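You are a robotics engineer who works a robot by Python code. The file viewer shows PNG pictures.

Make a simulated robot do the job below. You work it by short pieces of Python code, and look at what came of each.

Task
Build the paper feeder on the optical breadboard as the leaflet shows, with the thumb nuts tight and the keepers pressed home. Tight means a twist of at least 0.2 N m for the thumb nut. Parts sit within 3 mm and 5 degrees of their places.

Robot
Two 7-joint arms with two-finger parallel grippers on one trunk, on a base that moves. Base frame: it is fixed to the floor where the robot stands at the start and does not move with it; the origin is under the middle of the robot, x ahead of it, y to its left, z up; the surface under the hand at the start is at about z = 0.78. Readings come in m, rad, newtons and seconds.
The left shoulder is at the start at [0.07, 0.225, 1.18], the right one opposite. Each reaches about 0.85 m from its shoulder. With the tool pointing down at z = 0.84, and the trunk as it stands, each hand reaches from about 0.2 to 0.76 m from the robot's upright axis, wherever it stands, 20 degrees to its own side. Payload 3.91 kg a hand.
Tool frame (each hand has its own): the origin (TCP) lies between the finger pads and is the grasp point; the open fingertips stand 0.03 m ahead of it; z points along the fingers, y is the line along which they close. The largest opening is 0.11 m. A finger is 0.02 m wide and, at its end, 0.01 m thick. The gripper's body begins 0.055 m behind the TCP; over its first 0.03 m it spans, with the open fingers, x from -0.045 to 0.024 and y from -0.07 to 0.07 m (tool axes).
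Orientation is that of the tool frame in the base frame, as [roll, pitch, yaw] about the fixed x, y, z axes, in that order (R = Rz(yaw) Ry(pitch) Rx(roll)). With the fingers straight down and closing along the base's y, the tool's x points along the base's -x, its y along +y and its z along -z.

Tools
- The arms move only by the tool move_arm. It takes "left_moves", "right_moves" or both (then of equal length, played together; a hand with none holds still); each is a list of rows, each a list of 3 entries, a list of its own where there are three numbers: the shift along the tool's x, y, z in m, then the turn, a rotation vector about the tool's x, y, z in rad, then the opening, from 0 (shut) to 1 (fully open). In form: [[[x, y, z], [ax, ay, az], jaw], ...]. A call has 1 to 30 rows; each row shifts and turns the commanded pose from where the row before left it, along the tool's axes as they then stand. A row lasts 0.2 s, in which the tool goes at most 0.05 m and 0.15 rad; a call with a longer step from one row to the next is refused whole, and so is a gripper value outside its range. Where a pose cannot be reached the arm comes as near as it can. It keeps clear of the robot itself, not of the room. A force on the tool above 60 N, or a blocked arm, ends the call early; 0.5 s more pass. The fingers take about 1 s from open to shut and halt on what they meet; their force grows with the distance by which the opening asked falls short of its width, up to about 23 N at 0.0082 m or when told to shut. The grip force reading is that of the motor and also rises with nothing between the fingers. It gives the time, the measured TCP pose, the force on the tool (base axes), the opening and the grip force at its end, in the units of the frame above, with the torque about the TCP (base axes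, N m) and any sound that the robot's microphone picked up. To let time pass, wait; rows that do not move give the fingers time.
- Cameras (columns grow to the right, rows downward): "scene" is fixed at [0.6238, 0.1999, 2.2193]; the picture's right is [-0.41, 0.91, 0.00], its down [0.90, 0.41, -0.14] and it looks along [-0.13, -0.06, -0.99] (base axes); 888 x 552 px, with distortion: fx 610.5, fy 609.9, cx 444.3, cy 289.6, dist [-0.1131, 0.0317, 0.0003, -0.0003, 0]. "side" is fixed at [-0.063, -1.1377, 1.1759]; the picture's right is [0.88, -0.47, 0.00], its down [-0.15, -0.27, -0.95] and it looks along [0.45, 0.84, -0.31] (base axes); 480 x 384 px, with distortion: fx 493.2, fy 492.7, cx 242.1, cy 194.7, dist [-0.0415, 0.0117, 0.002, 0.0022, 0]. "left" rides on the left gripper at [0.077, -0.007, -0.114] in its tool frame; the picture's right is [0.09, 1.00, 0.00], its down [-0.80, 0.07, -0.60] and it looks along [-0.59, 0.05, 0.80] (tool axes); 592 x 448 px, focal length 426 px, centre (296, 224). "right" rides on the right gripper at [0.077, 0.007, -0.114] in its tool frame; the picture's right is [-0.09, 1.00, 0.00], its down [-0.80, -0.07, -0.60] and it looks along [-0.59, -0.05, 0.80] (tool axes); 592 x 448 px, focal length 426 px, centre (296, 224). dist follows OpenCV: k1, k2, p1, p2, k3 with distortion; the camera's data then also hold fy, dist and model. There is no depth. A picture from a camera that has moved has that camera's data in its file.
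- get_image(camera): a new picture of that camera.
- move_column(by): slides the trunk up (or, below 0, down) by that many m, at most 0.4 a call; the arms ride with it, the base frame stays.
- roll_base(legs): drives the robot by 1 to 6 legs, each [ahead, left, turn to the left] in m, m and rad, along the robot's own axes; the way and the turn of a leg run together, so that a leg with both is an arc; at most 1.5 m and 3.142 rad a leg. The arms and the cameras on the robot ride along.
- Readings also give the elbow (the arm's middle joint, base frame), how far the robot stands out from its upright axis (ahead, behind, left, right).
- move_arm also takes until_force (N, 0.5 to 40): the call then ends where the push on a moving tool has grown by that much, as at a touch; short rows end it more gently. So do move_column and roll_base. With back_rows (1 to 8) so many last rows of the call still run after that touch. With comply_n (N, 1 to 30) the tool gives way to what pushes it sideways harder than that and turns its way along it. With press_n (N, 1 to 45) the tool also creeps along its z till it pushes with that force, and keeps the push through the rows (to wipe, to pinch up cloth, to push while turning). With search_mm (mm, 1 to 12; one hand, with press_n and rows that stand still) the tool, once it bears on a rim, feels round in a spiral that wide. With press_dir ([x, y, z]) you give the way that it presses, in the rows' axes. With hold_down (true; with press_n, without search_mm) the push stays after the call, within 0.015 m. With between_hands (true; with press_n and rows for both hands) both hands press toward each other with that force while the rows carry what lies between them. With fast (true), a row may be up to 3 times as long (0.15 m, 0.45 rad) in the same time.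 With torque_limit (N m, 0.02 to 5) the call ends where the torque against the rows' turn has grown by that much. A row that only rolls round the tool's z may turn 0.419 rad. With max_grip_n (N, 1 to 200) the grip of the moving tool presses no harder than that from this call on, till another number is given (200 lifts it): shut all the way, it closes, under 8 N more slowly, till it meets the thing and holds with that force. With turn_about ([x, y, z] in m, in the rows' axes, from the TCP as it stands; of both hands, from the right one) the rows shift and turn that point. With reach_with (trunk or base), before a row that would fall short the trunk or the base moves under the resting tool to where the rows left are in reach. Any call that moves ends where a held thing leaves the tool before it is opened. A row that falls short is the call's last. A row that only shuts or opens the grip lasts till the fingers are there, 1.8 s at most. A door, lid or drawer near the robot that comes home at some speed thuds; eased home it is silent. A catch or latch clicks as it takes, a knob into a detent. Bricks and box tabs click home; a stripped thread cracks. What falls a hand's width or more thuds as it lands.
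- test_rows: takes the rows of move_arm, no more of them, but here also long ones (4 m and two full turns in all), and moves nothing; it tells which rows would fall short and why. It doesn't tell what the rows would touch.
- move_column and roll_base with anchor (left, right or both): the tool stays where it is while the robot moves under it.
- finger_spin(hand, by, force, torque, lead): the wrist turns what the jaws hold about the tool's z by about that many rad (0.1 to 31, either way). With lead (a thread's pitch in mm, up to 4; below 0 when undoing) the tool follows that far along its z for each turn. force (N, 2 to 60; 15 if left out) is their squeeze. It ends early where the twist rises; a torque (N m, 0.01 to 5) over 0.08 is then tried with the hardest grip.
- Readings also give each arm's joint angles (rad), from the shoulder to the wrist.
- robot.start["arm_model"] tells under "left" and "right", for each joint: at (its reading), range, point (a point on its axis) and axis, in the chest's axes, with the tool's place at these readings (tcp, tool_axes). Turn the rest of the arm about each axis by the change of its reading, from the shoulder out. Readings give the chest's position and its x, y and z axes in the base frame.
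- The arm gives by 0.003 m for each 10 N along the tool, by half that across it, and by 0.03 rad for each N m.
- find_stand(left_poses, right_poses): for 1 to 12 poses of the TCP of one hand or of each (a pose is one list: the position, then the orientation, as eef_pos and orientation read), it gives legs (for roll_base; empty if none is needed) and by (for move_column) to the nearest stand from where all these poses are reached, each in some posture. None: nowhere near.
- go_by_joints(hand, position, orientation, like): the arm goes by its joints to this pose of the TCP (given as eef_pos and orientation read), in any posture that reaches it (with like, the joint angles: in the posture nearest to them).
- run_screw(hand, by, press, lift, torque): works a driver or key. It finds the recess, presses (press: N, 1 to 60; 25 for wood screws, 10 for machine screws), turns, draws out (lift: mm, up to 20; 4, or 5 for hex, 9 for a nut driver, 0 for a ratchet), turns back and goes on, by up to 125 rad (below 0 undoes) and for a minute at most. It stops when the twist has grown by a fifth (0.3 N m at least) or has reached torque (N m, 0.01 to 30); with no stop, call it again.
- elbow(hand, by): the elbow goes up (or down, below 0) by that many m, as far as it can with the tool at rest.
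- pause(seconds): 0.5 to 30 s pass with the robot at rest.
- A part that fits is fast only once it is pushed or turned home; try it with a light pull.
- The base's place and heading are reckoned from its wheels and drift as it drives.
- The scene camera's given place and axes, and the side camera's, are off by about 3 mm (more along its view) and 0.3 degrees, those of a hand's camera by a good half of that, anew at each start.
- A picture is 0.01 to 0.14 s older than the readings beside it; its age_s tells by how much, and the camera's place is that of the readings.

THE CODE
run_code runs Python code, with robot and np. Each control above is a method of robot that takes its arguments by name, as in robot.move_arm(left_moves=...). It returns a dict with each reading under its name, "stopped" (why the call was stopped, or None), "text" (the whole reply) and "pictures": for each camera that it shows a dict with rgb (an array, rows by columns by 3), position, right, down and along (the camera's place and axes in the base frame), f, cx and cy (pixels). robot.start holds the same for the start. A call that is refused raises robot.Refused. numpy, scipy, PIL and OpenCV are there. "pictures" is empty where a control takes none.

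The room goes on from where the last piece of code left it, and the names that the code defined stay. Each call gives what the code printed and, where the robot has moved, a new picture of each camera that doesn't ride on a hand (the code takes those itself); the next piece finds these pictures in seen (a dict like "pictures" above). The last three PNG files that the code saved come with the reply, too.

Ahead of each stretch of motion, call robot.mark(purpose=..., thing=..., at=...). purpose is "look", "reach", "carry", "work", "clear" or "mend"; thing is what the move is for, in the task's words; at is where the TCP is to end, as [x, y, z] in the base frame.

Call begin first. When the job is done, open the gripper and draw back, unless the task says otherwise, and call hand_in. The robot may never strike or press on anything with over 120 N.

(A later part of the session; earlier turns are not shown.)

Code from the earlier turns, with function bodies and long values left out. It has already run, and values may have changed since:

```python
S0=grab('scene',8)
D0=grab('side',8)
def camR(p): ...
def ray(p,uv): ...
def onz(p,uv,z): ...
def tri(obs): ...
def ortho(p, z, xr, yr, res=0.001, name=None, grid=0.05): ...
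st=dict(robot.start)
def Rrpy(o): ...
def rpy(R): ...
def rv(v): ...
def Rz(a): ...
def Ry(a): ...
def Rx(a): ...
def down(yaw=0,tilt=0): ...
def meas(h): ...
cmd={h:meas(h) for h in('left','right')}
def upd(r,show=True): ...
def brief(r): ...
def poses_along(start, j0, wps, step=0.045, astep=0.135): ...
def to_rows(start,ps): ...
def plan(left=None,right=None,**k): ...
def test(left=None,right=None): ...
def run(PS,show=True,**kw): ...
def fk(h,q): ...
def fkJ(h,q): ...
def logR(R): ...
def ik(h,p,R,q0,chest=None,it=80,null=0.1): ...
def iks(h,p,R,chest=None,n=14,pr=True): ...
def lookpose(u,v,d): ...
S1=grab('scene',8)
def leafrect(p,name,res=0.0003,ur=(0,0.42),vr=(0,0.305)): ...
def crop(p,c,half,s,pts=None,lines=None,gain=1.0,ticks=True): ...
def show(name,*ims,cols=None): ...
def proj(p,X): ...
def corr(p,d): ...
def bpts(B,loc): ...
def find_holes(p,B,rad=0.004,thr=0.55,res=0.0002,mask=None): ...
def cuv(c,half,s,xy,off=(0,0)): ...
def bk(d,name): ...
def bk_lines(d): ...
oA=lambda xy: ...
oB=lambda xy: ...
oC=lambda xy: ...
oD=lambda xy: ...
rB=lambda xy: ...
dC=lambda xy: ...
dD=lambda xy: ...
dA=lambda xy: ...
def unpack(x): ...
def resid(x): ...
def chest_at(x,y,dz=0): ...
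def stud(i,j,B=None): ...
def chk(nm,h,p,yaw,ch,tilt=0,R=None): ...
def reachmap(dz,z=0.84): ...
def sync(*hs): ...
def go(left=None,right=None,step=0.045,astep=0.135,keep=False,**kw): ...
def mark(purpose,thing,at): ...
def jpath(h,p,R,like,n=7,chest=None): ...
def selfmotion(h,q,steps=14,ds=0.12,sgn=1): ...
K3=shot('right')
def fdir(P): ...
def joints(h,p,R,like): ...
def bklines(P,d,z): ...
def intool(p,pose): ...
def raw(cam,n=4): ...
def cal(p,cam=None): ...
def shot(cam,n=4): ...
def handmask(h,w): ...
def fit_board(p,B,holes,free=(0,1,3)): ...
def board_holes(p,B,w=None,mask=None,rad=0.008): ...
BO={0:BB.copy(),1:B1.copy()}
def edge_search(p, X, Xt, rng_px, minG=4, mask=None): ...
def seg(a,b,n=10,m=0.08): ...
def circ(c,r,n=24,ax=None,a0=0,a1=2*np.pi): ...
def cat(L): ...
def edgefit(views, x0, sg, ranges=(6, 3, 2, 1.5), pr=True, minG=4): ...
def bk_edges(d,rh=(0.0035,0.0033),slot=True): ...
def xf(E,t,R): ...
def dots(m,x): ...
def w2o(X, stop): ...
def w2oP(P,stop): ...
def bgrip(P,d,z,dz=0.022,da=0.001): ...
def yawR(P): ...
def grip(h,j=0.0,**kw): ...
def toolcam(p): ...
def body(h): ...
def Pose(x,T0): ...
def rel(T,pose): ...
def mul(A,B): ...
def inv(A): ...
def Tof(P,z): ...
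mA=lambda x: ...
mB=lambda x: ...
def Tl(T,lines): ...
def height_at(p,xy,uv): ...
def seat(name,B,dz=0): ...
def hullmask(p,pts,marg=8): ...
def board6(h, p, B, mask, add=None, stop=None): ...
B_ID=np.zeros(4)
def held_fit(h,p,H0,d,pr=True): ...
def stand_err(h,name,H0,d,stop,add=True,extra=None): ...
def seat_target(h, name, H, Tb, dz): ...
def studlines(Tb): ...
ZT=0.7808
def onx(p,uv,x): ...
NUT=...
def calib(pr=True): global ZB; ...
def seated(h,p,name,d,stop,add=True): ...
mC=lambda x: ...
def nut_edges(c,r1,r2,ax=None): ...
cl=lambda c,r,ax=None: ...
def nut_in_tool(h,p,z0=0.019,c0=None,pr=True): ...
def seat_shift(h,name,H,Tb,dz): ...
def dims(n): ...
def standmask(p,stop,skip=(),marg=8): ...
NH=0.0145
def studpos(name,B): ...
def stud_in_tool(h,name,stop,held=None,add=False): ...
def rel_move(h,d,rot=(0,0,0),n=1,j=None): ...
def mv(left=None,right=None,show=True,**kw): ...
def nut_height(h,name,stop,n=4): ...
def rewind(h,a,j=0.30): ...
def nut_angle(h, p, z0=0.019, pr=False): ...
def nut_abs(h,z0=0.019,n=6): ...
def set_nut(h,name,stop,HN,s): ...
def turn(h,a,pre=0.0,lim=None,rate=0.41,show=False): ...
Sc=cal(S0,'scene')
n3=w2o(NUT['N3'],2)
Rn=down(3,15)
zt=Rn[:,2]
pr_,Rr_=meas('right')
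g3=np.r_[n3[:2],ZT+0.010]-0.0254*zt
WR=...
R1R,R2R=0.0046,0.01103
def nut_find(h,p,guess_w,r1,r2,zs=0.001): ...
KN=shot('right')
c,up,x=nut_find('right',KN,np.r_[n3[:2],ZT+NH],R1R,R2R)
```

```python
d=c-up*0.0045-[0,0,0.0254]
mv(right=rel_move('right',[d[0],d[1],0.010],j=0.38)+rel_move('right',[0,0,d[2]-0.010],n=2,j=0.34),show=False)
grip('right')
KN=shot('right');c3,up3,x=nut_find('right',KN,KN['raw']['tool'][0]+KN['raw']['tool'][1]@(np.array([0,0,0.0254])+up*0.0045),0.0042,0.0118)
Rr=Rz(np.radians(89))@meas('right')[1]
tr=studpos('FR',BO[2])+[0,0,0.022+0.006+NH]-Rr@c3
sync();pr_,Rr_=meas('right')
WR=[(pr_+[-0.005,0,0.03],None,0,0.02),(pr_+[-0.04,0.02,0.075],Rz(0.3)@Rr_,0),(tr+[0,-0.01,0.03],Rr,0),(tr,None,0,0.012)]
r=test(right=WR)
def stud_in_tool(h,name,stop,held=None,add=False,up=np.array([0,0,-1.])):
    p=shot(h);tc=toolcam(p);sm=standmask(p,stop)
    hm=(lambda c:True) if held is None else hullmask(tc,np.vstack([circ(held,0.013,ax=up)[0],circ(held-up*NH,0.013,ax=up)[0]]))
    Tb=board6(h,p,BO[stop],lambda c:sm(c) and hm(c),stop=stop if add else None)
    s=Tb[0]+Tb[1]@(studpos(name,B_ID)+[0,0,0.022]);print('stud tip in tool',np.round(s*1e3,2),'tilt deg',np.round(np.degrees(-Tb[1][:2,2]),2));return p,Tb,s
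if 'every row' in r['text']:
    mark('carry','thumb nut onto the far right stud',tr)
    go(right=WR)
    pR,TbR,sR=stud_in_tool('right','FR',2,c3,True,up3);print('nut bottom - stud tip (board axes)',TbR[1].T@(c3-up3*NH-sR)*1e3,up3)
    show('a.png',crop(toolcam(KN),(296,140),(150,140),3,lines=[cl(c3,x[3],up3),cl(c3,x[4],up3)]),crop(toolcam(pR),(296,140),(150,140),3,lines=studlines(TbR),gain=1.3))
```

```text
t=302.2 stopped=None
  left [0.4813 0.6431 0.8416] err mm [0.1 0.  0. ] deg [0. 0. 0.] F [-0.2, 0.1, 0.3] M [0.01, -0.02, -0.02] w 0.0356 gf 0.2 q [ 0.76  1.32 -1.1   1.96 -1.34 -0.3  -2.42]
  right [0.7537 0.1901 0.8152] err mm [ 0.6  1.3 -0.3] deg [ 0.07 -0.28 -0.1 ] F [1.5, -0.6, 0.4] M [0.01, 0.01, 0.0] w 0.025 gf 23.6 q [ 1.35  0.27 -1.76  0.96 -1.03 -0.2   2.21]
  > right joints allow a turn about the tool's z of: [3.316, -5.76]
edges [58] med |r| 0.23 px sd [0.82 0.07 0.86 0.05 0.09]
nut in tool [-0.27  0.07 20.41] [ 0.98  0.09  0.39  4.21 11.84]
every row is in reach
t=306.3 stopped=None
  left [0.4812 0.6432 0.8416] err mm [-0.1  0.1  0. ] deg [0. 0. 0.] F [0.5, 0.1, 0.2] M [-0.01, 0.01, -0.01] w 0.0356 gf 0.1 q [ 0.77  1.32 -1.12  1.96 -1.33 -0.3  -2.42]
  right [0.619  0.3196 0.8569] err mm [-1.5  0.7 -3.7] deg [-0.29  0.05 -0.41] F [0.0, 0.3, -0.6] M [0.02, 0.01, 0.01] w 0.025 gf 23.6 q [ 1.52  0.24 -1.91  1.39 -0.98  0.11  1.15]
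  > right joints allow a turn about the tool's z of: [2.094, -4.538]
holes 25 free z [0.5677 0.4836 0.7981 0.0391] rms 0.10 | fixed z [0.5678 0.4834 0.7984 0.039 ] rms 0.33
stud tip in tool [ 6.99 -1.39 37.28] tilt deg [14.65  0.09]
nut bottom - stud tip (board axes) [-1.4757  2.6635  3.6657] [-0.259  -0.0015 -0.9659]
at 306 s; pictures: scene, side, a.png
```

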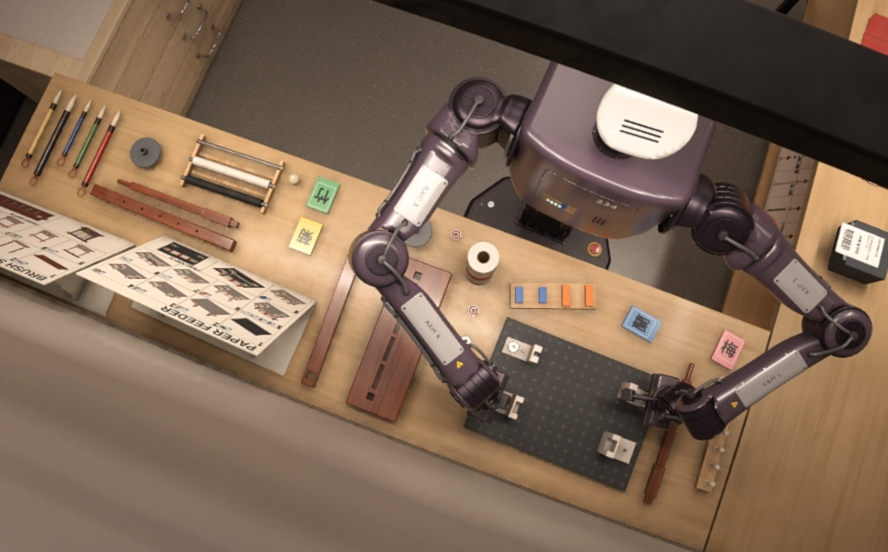

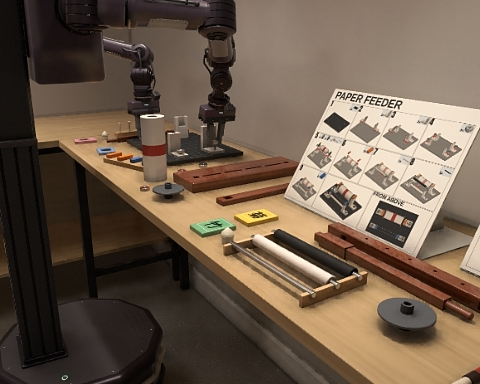

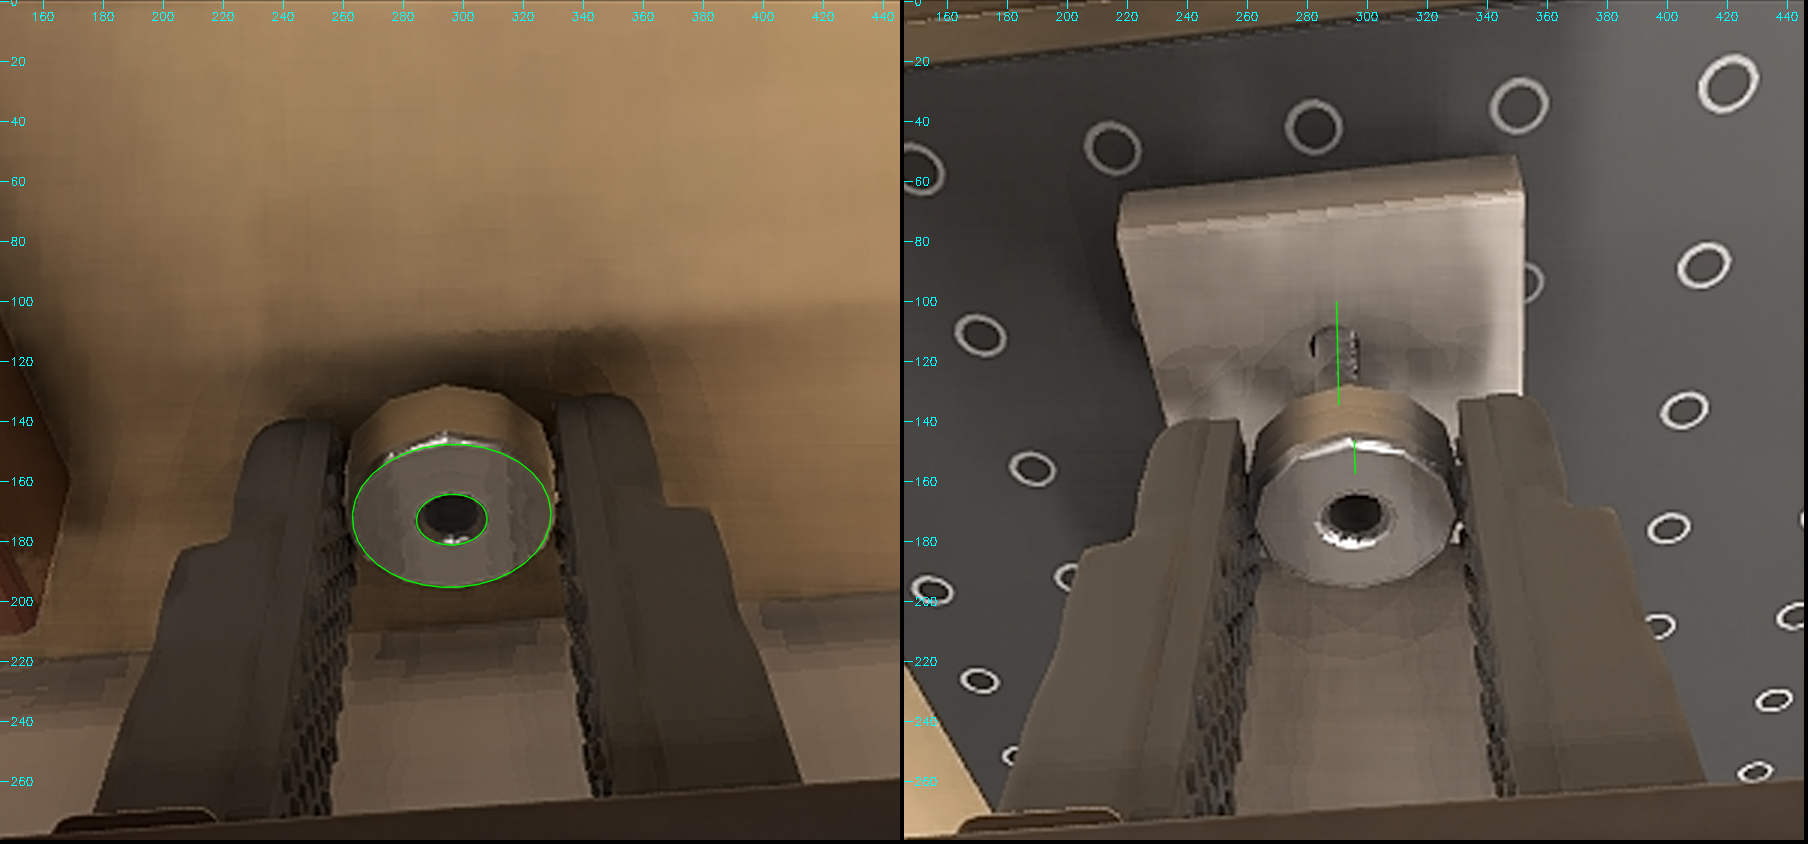

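```python
upb=TbR[1][:,2]
d=sR+upb*0.0018-(c3-up3*NH);mv(right=rel_move('right',d,n=2),show=False)
pR,TbR,sR=stud_in_tool('right','FR',2,c3,False,up3);e=TbR[1].T@(c3-up3*NH-sR);print(e*1e3)
if np.hypot(*e[:2])<0.002:
    mv(right=rel_move('right',TbR[1]@[-e[0]*0.8,-e[1]*0.8,-0.002])+rel_move('right',TbR[1]@[0,0,-e[2]-0.0075],n=5),until_force=4)
    pR,TbR,sR=stud_in_tool('right','FR',2,c3,False,up3);e=TbR[1].T@(c3-up3*NH-sR);print(e*1e3)
```

```text
holes 24 free z [0.5676 0.4833 0.799  0.0391] rms 0.15 | fixed z [0.5674 0.4836 0.7984 0.0393] rms 0.63
stud tip in tool [ 3.73  0.39 35.81] tilt deg [14.66  0.06]
[ 0.2878 -0.1313  1.4099]
t=308.8 stopped=stopped in row 6 (right hand): the force on the tool changed by as much as was asked; the commanded pose now lies on the row's line, as far along as the tool got
  left [0.4812 0.6431 0.8415] err mm [-0.1 -0.1  0. ] deg [-0.02  0.11  0.  ] F [0.2, -0.2, -0.5] M [0.01, 0.02, 0.01] w 0.0356 gf 0.1 q [ 0.77  1.32 -1.12  1.96 -1.33 -0.3  -2.42]
  right [0.6214 0.317  0.8459] err mm [ 0.5 -0.3  1.3] deg [-0.01  0.17  0.16] F [-0.6, 0.9, -0.9] M [0.01, 0.13, 0.04] w 0.025 gf 23.2 q [ 1.5   0.24 -1.92  1.36 -0.96  0.12  1.13]
  > right joints allow a turn about the tool's z of: [2.269, -4.538]
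  > stopped in row 6 (right hand): the force on the tool changed by as much as was asked; the commanded pose now lies on the row's line, as far along as the tool got
holes 24 free z [0.5653 0.4835 0.7985 0.0401] rms 0.23 | fixed z [0.5653 0.4836 0.7984 0.0401] rms 0.24
stud tip in tool [ 1.57  0.04 27.19] tilt deg [14.7  -0.09]
[-0.0684 -0.0066 -7.4703]
at 309 s; pictures: scene, side
```

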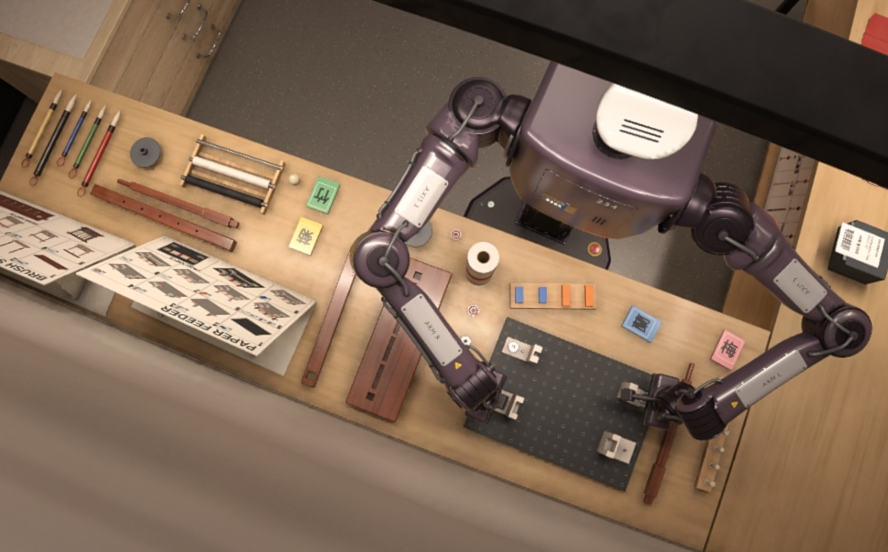

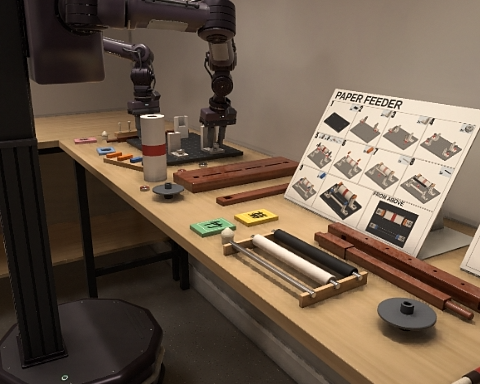

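```python
mark('work','thumb nut on the far right stud',meas('right')[0])
sync();pr_,Rr_=meas('right');upb=TbR[1][:,2]
top=pr_+Rr_@(sR+upb*0.007);ax=np.cross([0,0,1.],-upb);Rv=Rr_@rv(ax/np.linalg.norm(ax)*np.arcsin(np.linalg.norm(ax)))
pv=top-Rv@[0,0,0.0195]
PS=plan(right=[(pv,Rv,0.31)]);rows=to_rows(cmd['right'],[(a,b,0.31) for a,b,_ in PS['right']])
mv(right=[[[0,0,0],[0,0,0],0.31]]+rows+[[[0,0,0],[0,0,-0.4],0.31]]*9,show=False)
pR,TbR,sR,x=nut_height('right','FR',2);print(st['right_joint angles'])
show('a.png',crop(toolcam(pR),(296,140),(150,140),3,lines=studlines(TbR),gain=1.3))
```

```text
holes 9 free z [0.5646 0.4806 0.7978 0.0404] rms 0.04 | fixed z [0.5648 0.4808 0.7984 0.04  ] rms 0.67
stud tip in tool [ 0.86 -0.94 27.24] tilt deg [-0.1  -0.02]
nut top over board 28.7 mm [ 0.   -0.31  4.62 12.07]
[1.686, -0.066, -2.227, 1.257, -0.955, 0.3, -2.248]
at 312 s; pictures: scene, side, a.png
```

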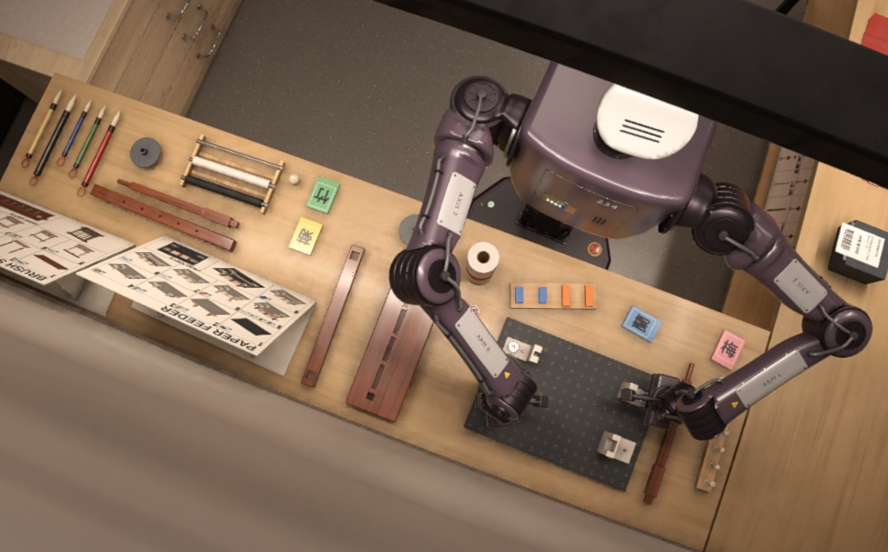

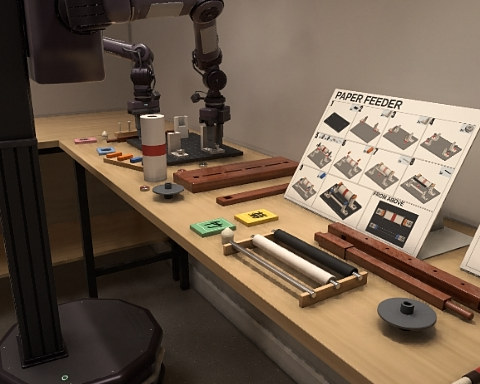

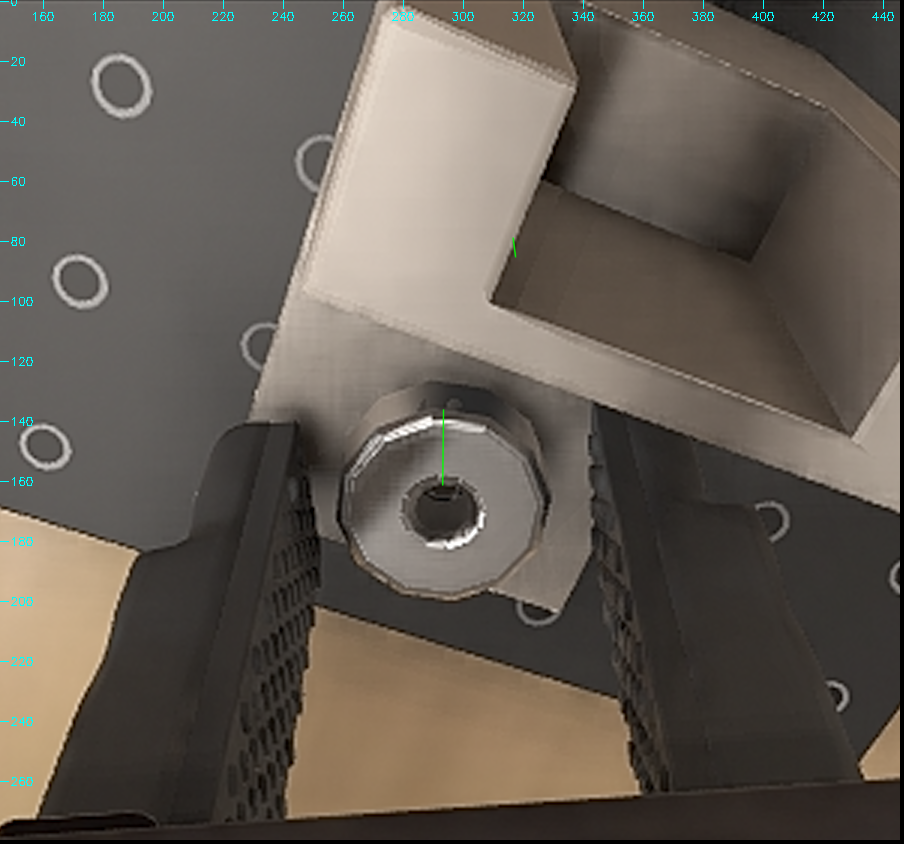

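```python
mv(right=[[[0.0006,-0.0009,0.0007],[0,0,0],0.29],[[0,0,0],[0,0,0],0.0]],show=False)
r=turn('right',5.0,0.0012,0.1);pR,TbR,sR,x=nut_height('right','FR',2)
for i in range(5):
    if r['stopped']:break
    rewind('right',5.2)
    r=turn('right',5.2,0.0008,0.1)
    pR,TbR,sR,x=nut_height('right','FR',2)
    if i==0 and x[0]>0.0062: print('not going down');break
```

```text
turn right t=316.4 q7 -2.25 -> 2.46 Mz 0.04 F [0.9, -2.9, 0.1] w 0.0247 z 0.8443 
holes 6 free z [0.5672 0.482  0.7995 0.0382] rms 0.10 | fixed z [0.5675 0.4824 0.7984 0.0382] rms 0.91
stud tip in tool [ 0.22 -0.03 24.42] tilt deg [0.14 0.33]
nut top over board 27.9 mm [ 0.   -0.31  3.87 12.07]
  turn right t=324.3 q7 -2.44 -> 2.48 Mz 0.03 F [2.7, -1.3, -0.3] w 0.0247 z 0.8435 
holes 7 free z [0.5675 0.482  0.7988 0.0402] rms 0.11 | fixed z [0.5676 0.4821 0.7984 0.0402] rms 0.30
stud tip in tool [-0.23  0.   23.36] tilt deg [0.37 0.16]
nut top over board 26.9 mm [ 0.    0.04  4.1  11.91]
  turn right t=331.9 q7 -2.43 -> 2.44 Mz 0.01 F [1.1, 1.5, 0.8] w 0.025 z 0.842 
holes 7 free z [0.5684 0.4835 0.7992 0.0379] rms 0.16 | fixed z [0.5686 0.4837 0.7984 0.0377] rms 0.67
stud tip in tool [-0.22  0.02 22.  ] tilt deg [ 0.42 -0.04]
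nut top over board 26.2 mm [-0.   -0.03  3.8  11.87]
  turn right t=339.6 q7 -2.43 -> 2.47 Mz 0.02 F [1.5, -0.1, 2.9] w 0.0248 z 0.8407 
holes 5 free z [0.5668 0.4824 0.7988 0.0393] rms 0.05 | fixed z [0.567  0.4826 0.7984 0.0391] rms 0.27
stud tip in tool [ 0.53  0.02 22.02] tilt deg [0.23 0.09]
nut top over board 25.3 mm [ 0.    0.12  4.02 11.98]
  turn right t=347.2 q7 -2.42 -> 2.00 Mz -0.06 F [-1.5, 0.8, -0.4] w 0.025 z 0.8408 stopped in row 14 (right hand): the torque grew by the amount asked; t
holes 13 free z [0.5666 0.4835 0.7991 0.04  ] rms 0.06 | fixed z [0.5666 0.4838 0.7984 0.0401] rms 0.53
stud tip in tool [-0.99  0.03 20.47] tilt deg [0.45 0.16]
nut top over board 24.7 mm [ 0.   -0.06  4.09 11.87]
at 347 s; pictures: scene, side
```

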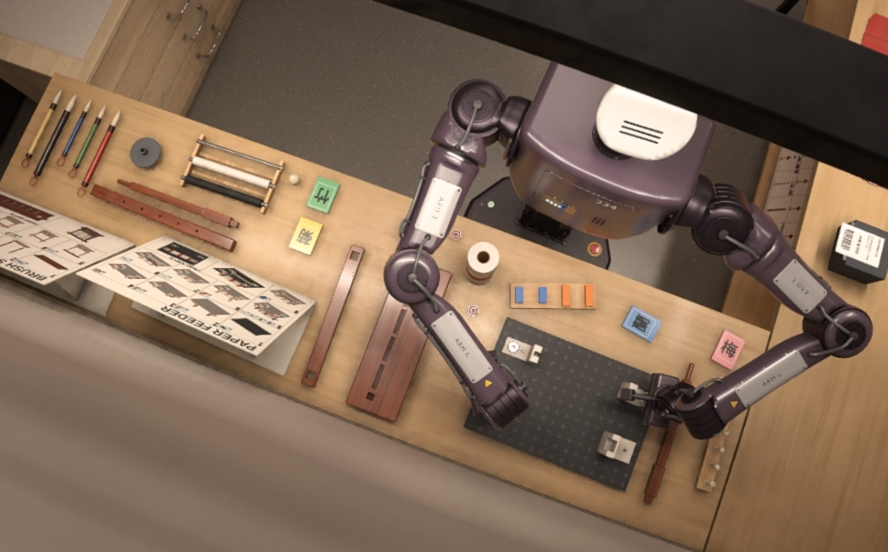

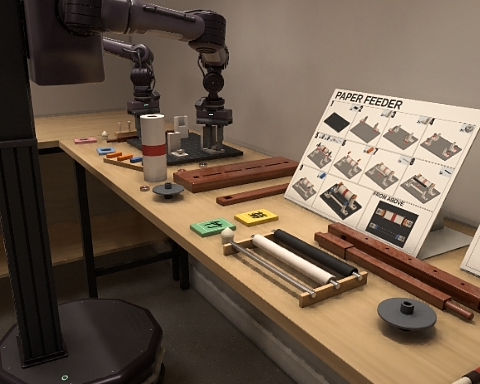

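```python
def tighten(h,back=3.0,z0=0.018):
    rewind(h,back);p=nut_abs(h,z0);m0=st[h+'_moment'][2]
    r=turn(h,1.6,0,0.21,rate=0.12);p=nut_abs(h,z0)
    mv(**{h:[[[0,0,0],[0,0,0],0.28],[[0,0,0],[0,0,0],0.0]]},show=False)
    r=turn(h,1.25,0,None,rate=0.418);p=nut_abs(h,z0)
tighten('right')
```

```text
nut rel [4.58 0.17 5.39 0.17] abs (cw +, mod 30): 2.6 3.4 Mz 0.05 w 0.0248 z 0.8407
  turn right t=355.7 q7 -0.71 -> 0.67 Mz 0.08 F [0.4, 0.6, -0.3] w 0.0247 z 0.8401 
   nut rel [2.29 0.16 4.09 0.19] abs (cw +, mod 30): 2.3 4.1 Mz 0.08 w 0.0247 z 0.8401
  turn right t=358.1 q7 0.67 -> 1.83 Mz 0.1 F [1.9, -0.9, 2.1] w 0.0246 z 0.8411 
   nut rel [12.38  0.16  6.35  0.08] abs (cw +, mod 30): -6.0 -12.0 Mz 0.1 w 0.0246 z 0.8411
at 358 s; pictures: scene, side
```

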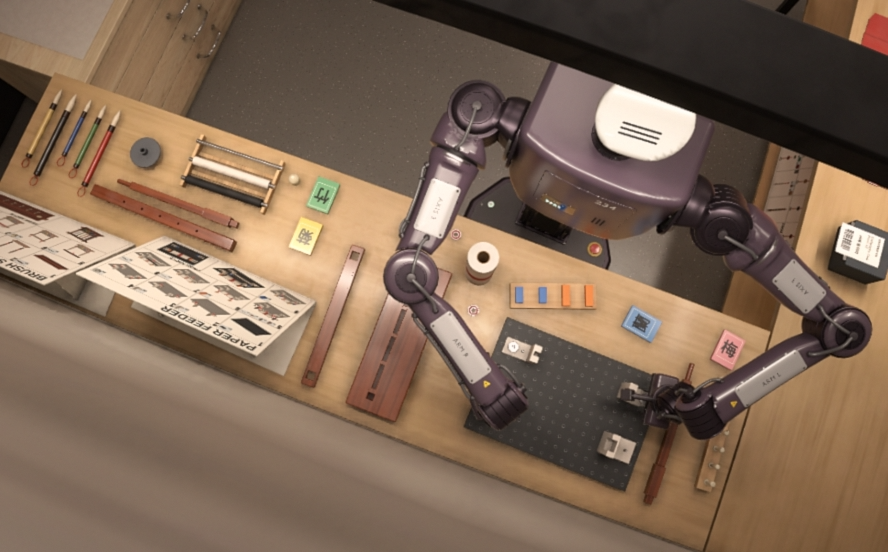

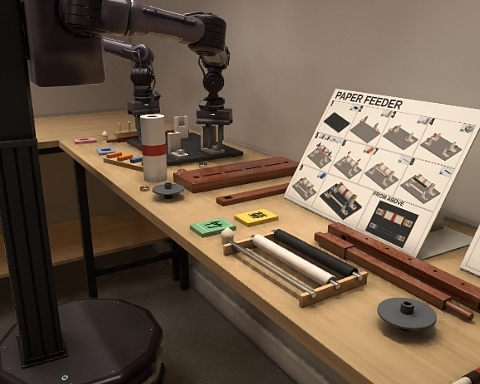

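```python
rewind('right',0.8);p=nut_abs('right',0.018)
r=turn('right',1.25,0,None,rate=0.418);p=nut_abs('right',0.018)
pR,TbR,sR,x=nut_height('right','FR',2)
```

```text
nut rel [-2.65  0.16 -5.11  0.03] abs (cw +, mod 30): -7.0 -9.5 Mz -0.01 w 0.0246 z 0.841
  turn right t=361.8 q7 1.11 -> 2.36 Mz 0.09 F [-0.7, -2.6, -0.5] w 0.0249 z 0.8409 
   nut rel [ -8.83   0.15 -12.82   0.06] abs (cw +, mod 30): -1.8 -5.8 Mz 0.09 w 0.0249 z 0.8409
holes 9 free z [0.5671 0.4827 0.7986 0.0405] rms 0.10 | fixed z [0.5672 0.4828 0.7984 0.0405] rms 0.19
stud tip in tool [-0.11  0.   20.78] tilt deg [0.69 0.39]
nut top over board 24.7 mm [ 0.   -0.02  4.17 11.88]
at 362 s; pictures: scene, side
```

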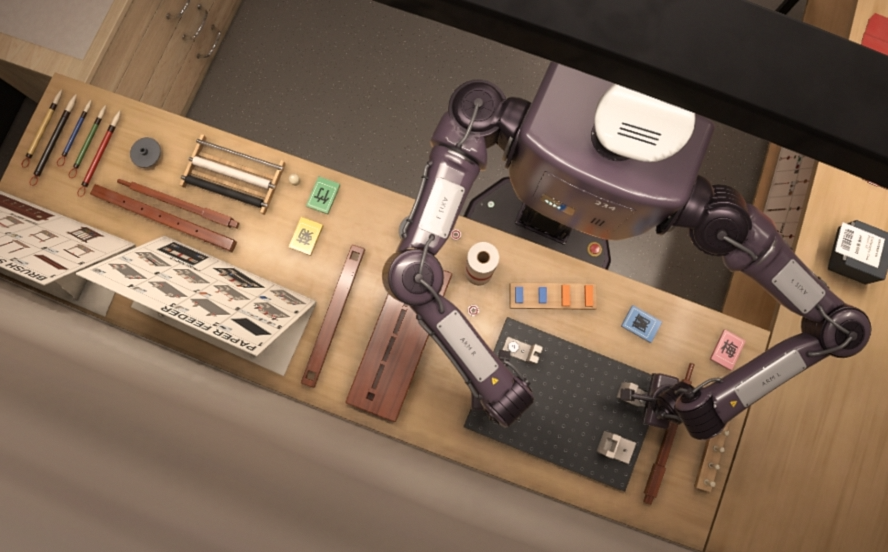

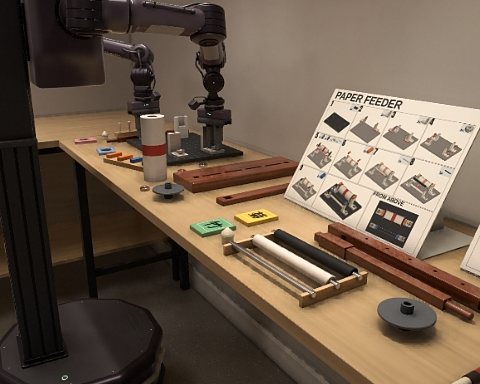

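```python
Sc=cal(S1,'scene');Dc=cal(D0,'side');Sc0=cal(S0,'scene')
Sc['rgb']=S1['rgb']
def cyl_sil(p,c0,c1,r,n=8,m=0.08):
    c0=np.array(c0,float);c1=np.array(c1,float);a=(c1-c0)/np.linalg.norm(c1-c0);v=p['position']-c0;v=v-a*(v@a);D=np.linalg.norm(v);v/=D;w=np.cross(a,v)
    k=r/D;return [seg(c0+r*(k*v+s*np.sqrt(1-k*k)*w),c1+r*(k*v+s*np.sqrt(1-k*k)*w),n,m) for s in(1,-1)]
def arc(p,c,r,ax,near=True,n=14,span=1.3):
    ax=np.array(ax,float);ax/=np.linalg.norm(ax);v=p['position']-np.array(c);v=v-ax*(v@ax);v/=np.linalg.norm(v);w=np.cross(ax,v)
    th=np.linspace(-span,span,n)[:,None]+(0 if near else np.pi);f=lambda t:np.array(c)+r*(np.cos(t)*v+np.sin(t)*w);return f(th),f(th+0.02)
Z=np.array([0,0,1.])
def roll_m(p,x,full):
    b=np.r_[x[:2],ZT];t=b+Z*x[2]
    L=[circ(t,x[3],30),circ(t,x[4],16)]+([] if not full else cyl_sil(p,b,t,x[3],10)+[arc(p,b,x[3],Z)])
    return cat(L)
xr_=edgefit([(Sc,lambda x:roll_m(Sc,x,False),None),(Dc,lambda x:roll_m(Dc,x,True),None)],[0.362,0.174,0.183,0.033,0.0125],[.004,.004,.004,.002,.002],ranges=(3,2,1.5));print('roll',xr_*1e3)
def fl_m(p,x,xy,side):
    b=np.r_[xy,ZT];Lp,td,Lh,Rp,Rd,Rh=x
    if not side: return cat([circ(b+Z*(Lp+td),Rd,30)])
    return cat([arc(p,b+Z*(Lp+td),Rd,Z,False,16,1.5),arc(p,b+Z*Lp,Rd,Z,True,16,1.5),arc(p,b,Rp,Z,True,6,0.9),arc(p,b+Z*(Lp+td),Rh,Z,True,5,0.9),arc(p,b+Z*(Lp+td+Lh),Rh,Z,False,6,1.0)]+cyl_sil(p,b+Z*(Lp+td),b+Z*(Lp+td+Lh),Rh,4,0.2))
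f1=onz(Sc,(145.5,152.5),ZT+0.023);f2=onz(Sc,(415.5,230.5),ZT+0.023);print(f1,f2)
xf_=edgefit([(Sc,lambda x:fl_m(Sc,x[4:10],x[0:2],False),None),(Sc,lambda x:fl_m(Sc,x[4:10],x[2:4],False),None),(Dc,lambda x:fl_m(Dc,x[4:10],x[10:12],True),None),(Dc,lambda x:fl_m(Dc,x[4:10],x[2:4],True),None)],
   np.r_[f1[:2],f2[:2],0.02,0.003,0.011,0.012,0.039,0.0078,f1[:2]],[.003]*4+[.003,.001,.003,.001,.002,.001,.003,.003],ranges=(3,2,1.5));print('flange',xf_*1e3)
show('a.png',crop(Dc,(153,148),(22,42),8,lines=dots(lambda x:roll_m(Dc,x,True),xr_)),crop(Dc,(407,315),(34,24),12,lines=dots(lambda x:fl_m(Dc,x[4:10],x[10:12],True),xf_),gain=1.6),crop(Dc,(168,190),(20,14),14,lines=dots(lambda x:fl_m(Dc,x[4:10],x[2:4],True),xf_),gain=1.6))
show('b.png',crop(Sc0,(232,175),(62,45),8),crop(Dc,(295,267),(80,45),6))
```

```text
edges [46, 78] med |r| 0.15 px sd [0.14 0.15 0.2  0.13 0.18]
roll [358.371  170.4224 181.1703  33.0097  12.439 ]
[ 0.4267 -0.7095  0.8038] [ 0.333  -0.0054  0.8038]
edges [30, 30, 50, 55] med |r| 0.21 px sd [0.35 0.34 0.27 0.34 0.34 0.35 0.39 0.71 0.17 0.18 0.39 0.34]
flange [ 426.3602 -710.6738  333.1339   -7.0548   26.143     0.8191   10.814     6.17     39.453     8.5564  425.652  -712.0245]
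at 362 s; pictures: a.png, b.png
```

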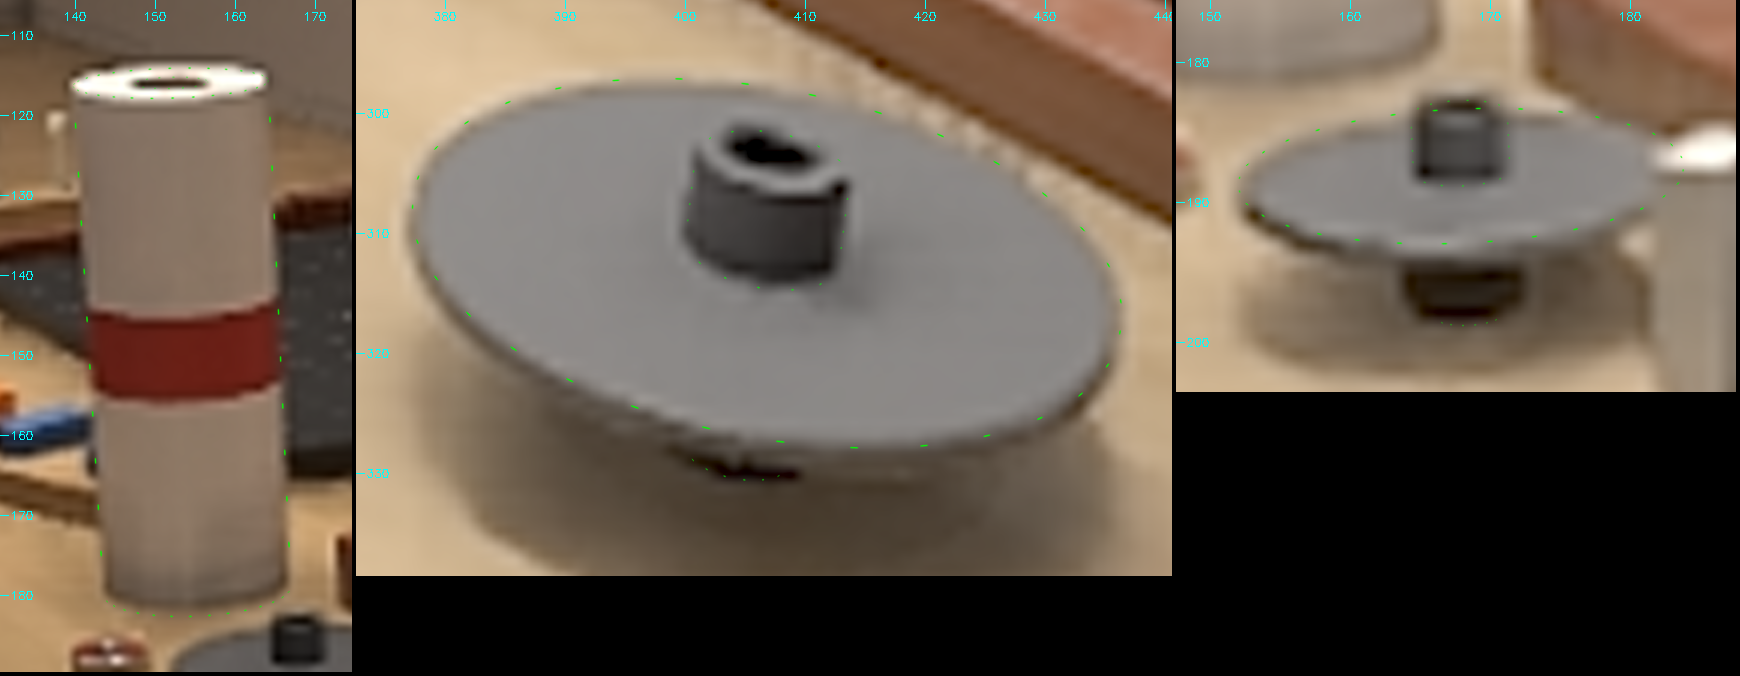

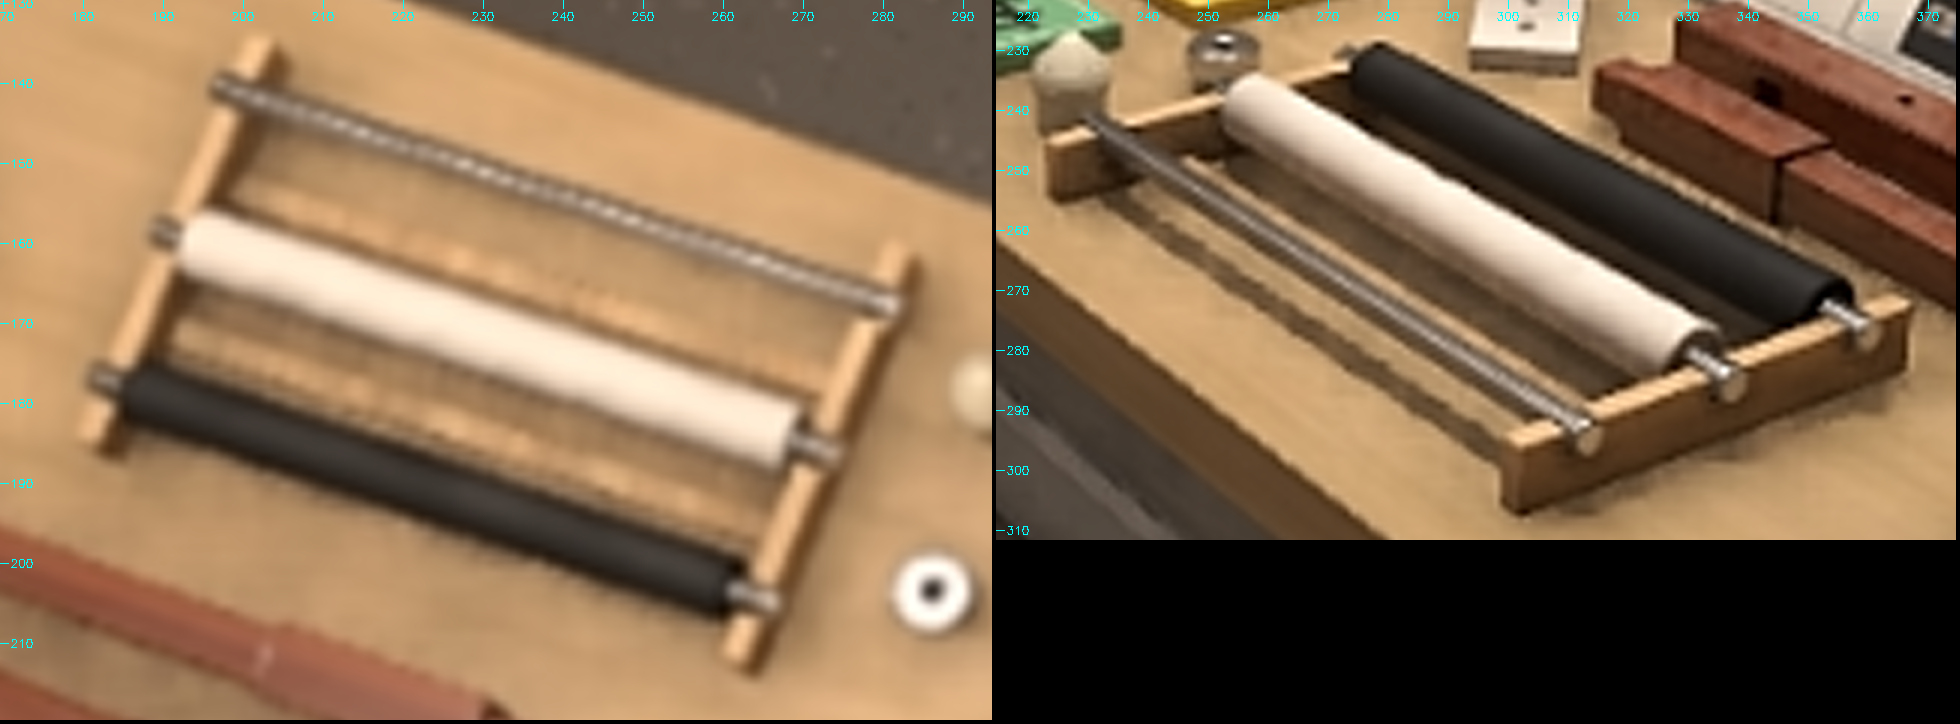

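```python
RODS={}
for k,a,b,d in(('shaft',(196,139.7),(282.7,178.2),(313.3,294.8)),('white',(188.3,158),(274.8,186.5),(337,285.7)),('black',(180.3,176.7),(267,205.2),(359.3,276.8))):
    X,e=tri([(Sc0,a),(Dc,d)]);Y=onz(Sc0,b,X[2]);RODS[k]=(X,Y);print(k,X,Y,e,'len',np.linalg.norm(X-Y),'dir',np.degrees(np.arctan2(*(Y-X)[1::-1])))
BRG={'b1':onz(Sc,(456.5,234.5),ZT+0.008),'b2':onz(Sc,(473.3,310.3),ZT+0.008)};print(BRG)
FLG={'F1':np.r_[xf_[0:2],ZT],'F2':np.r_[xf_[2:4],ZT]};ROLL=np.r_[xr_[:2],ZT]
def frame(z,x):
    z=np.array(z,float);z/=np.linalg.norm(z);x=np.array(x,float);x=x-z*(x@z);x/=np.linalg.norm(x);return np.c_[x,np.cross(z,x),z]
def hd(a,e=0): a=np.radians(a);e=np.radians(e);return np.array([np.cos(a)*np.cos(e),np.sin(a)*np.cos(e),np.sin(e)])
def chk2(nm,h,p,R,ch): print(nm,np.round(p,3));iks(h,p,R,ch,n=12)
P3=chest_at(0.03,0.0,0.055);P4=chest_at(0.03,0.26,0.055);P2=chest_at(0.12,0.29,0.055)
rc=ROLL+[0,0,0.091]
for a in(-90,-60): chk2('roll grasp P3 %d'%a,'left',rc+hd(a)*0.021,frame(hd(a),Z),P3)
chk2('roll grasp P2','left',rc+hd(-90)*0.021,frame(hd(-90),Z),P2)
chk2('shaft','right',[0.335,-0.52,0.815],down(95,40),P3)
for s,nm in((1,'cam +x'),(-1,'cam -x')):
    for tau in(0,29): chk2('insert %s tau %d'%(nm,tau),'right',[0.63,0.10,0.90],frame(hd(92-s*tau,-6),hd(92-s*tau-s*90)),P4)
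```

```text
shaft [ 0.3447 -0.6054  0.8023] [ 0.3464 -0.3568  0.8023] [0.0004, 0.0004] len 0.24860118267081138 dir 89.60937416167855
white [ 0.3946 -0.5998  0.8023] [ 0.3731 -0.365   0.8023] [0.0008, 0.0008] len 0.23579917867561095 dir 95.22404426247778
black [ 0.4452 -0.5942  0.8028] [ 0.4231 -0.3607  0.8028] [0.0015, 0.0015] len 0.23455734437772557 dir 95.41098978927722
{'b1': array([0.2983, 0.0862, 0.7888]), 'b2': array([0.4491, 0.1975, 0.7888])}
roll grasp P3 -90 [0.358 0.149 0.872]
   q [ 0.64  1.21 -1.59  1.72  0.02  1.06 -2.51] margin 0.49 elbow [0.17 0.5  1.14]
roll grasp P3 -60 [0.369 0.152 0.872]
   q [ 0.31  1.26 -1.53  1.89  0.62  0.65 -2.34] margin 0.63 elbow [0.13 0.5  1.13]
   q [-0.15  1.22 -0.96  1.9   0.37  0.69 -2.46] margin 0.54 elbow [0.09 0.5  1.12]
roll grasp P2 [0.358 0.149 0.872]
   q [ 0.6   0.6  -1.79  1.82  0.19  0.35 -2.59] margin 0.41 elbow [0.33 0.67 1.02]
shaft [ 0.335 -0.52   0.815]
   q [ 1.21  1.36 -1.95  1.04 -1.19  0.93 -0.47] margin 0.27 elbow [ 0.17 -0.52  1.2 ]
   q [-1.13  1.93 -0.1   1.27 -0.15  1.12  0.29] margin 0.03 elbow [ 0.2  -0.51  1.26]
insert cam +x tau 0 [0.63 0.1  0.9 ]
   q [ 1.07  0.55 -1.73  0.65  0.24  1.44 -0.34] margin 0.57 elbow [ 0.33 -0.11  1.1 ]
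   q [ 1.12  0.48 -1.64  0.55 -0.55  1.47 -1.03] margin 0.51 elbow [ 0.34 -0.09  1.12]
   q [ 1.06  0.02  1.16  0.29  0.84 -1.98  1.83] margin 0.02 elbow [0.36 0.01 1.1 ]
insert cam +x tau 29 [0.63 0.1  0.9 ]
   q [ 0.79  0.87 -1.32  1.27  0.02  0.74 -0.58] margin 1.23 elbow [ 0.25 -0.18  1.09]
   q [ 0.55  0.75 -0.78  1.23 -0.52  0.68 -0.98] margin 0.95 elbow [ 0.23 -0.16  1.05]
insert cam -x tau 0 [0.63 0.1  0.9 ]
   q [ 1.12  0.49 -1.64  0.55 -0.55  1.47  2.12] margin 0.52 elbow [ 0.34 -0.09  1.12]
   q [ 0.98  0.03  1.77  0.29 -0.84 -1.99  0.21] margin 0.02 elbow [0.34 0.01 1.07]
   q [ 0.98  0.4  -1.69  0.37  0.79  1.57 -2.99] margin 0.01 elbow [ 0.33 -0.06  1.07]
insert cam -x tau 29 [0.63 0.1  0.9 ]
at 362 s; pictures: none, as the robot has not moved
```

```python
X=RODS['shaft'][0];Y=onz(Sc0,(282.3,167.8),X[2]);RODS['shaft']=(X,Y);print(X,Y,np.linalg.norm(X-Y),np.degrees(np.arctan2(*(Y-X)[1::-1])))
mark('clear','thumb nut',meas('right')[0]+[0,0,0.08])
mv(right=[[[0,0,0],[0,0,0],0.32]],show=False)
n2=w2o(NUT['N2'],2);sync();pl_,Rl_=meas('left');pr_,Rr_=meas('right')
WR=[(pr_+[0,0,0.08],None,0.32,0.03),([0.56,0.04,0.95],down(75,12),0.32),([0.43,-0.22,0.93],down(95,40),0.3)]
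WL=[(pl_+[0,0,0.09],None,0.34,0.02),([0.53,0.45,0.94],down(-215),0.4,0.035),(np.r_[n2[:2],0.915]+[0,0.01,0],down(-180),0.4,0.035),(np.r_[n2[:2],ZT+0.0335+0.03],None,0.4,0.025)]
r=test(left=WL,right=WR)
if 'every row' in r['text']:
    mark('reach','fourth thumb nut',np.r_[n2[:2],ZT+0.0335])
    go(left=WL,right=WR)
    KN=shot('left');c,up,x=nut_find('left',KN,np.r_[n2[:2],ZT+NH],0.0043,0.0114)
    show('a.png',crop(toolcam(KN),(296,140),(200,140),3,lines=[cl(c,x[3],up),cl(c,x[4],up)]))
```

```text
[ 0.3447 -0.6054  0.8023] [ 0.3231 -0.3699  0.8023] 0.23645918983055747 95.25439180332017
every row is in reach
t=369.1 stopped=None
  left [0.5263 0.2132 0.8432] err mm [-1.2 -2.1 -1.1] deg [-0.03  0.29 -0.11] F [-0.5, -0.5, -0.5] M [-0.01, 0.03, 0.04] w 0.0434 gf 0.1 q [ 1.52 -0.1  -2.02  1.4  -1.12  0.02 -0.06]
  right [ 0.4305 -0.2195  0.9287] err mm [ 0.5  0.5 -1.3] deg [-0.18 -0.03 -0.1 ] F [-0.1, -0.3, -0.1] M [0.02, 0.01, 0.0] w 0.0327 gf 0.0 q [ 2.14  1.54 -2.56  1.24 -1.5   0.78 -0.5 ]
  > left joints allow a turn about the tool's z of: [2.443, -3.142]
  > right joints allow a turn about the tool's z of: [3.491, -4.363]
edges [60] med |r| 0.17 px sd [0.48 0.08 1.05 0.05 0.08]
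nut in tool [ 2.47  1.88 48.1 ] [ 1.06  3.97 -0.21  4.4  11.14]
at 369 s; pictures: scene, side, a.png
```

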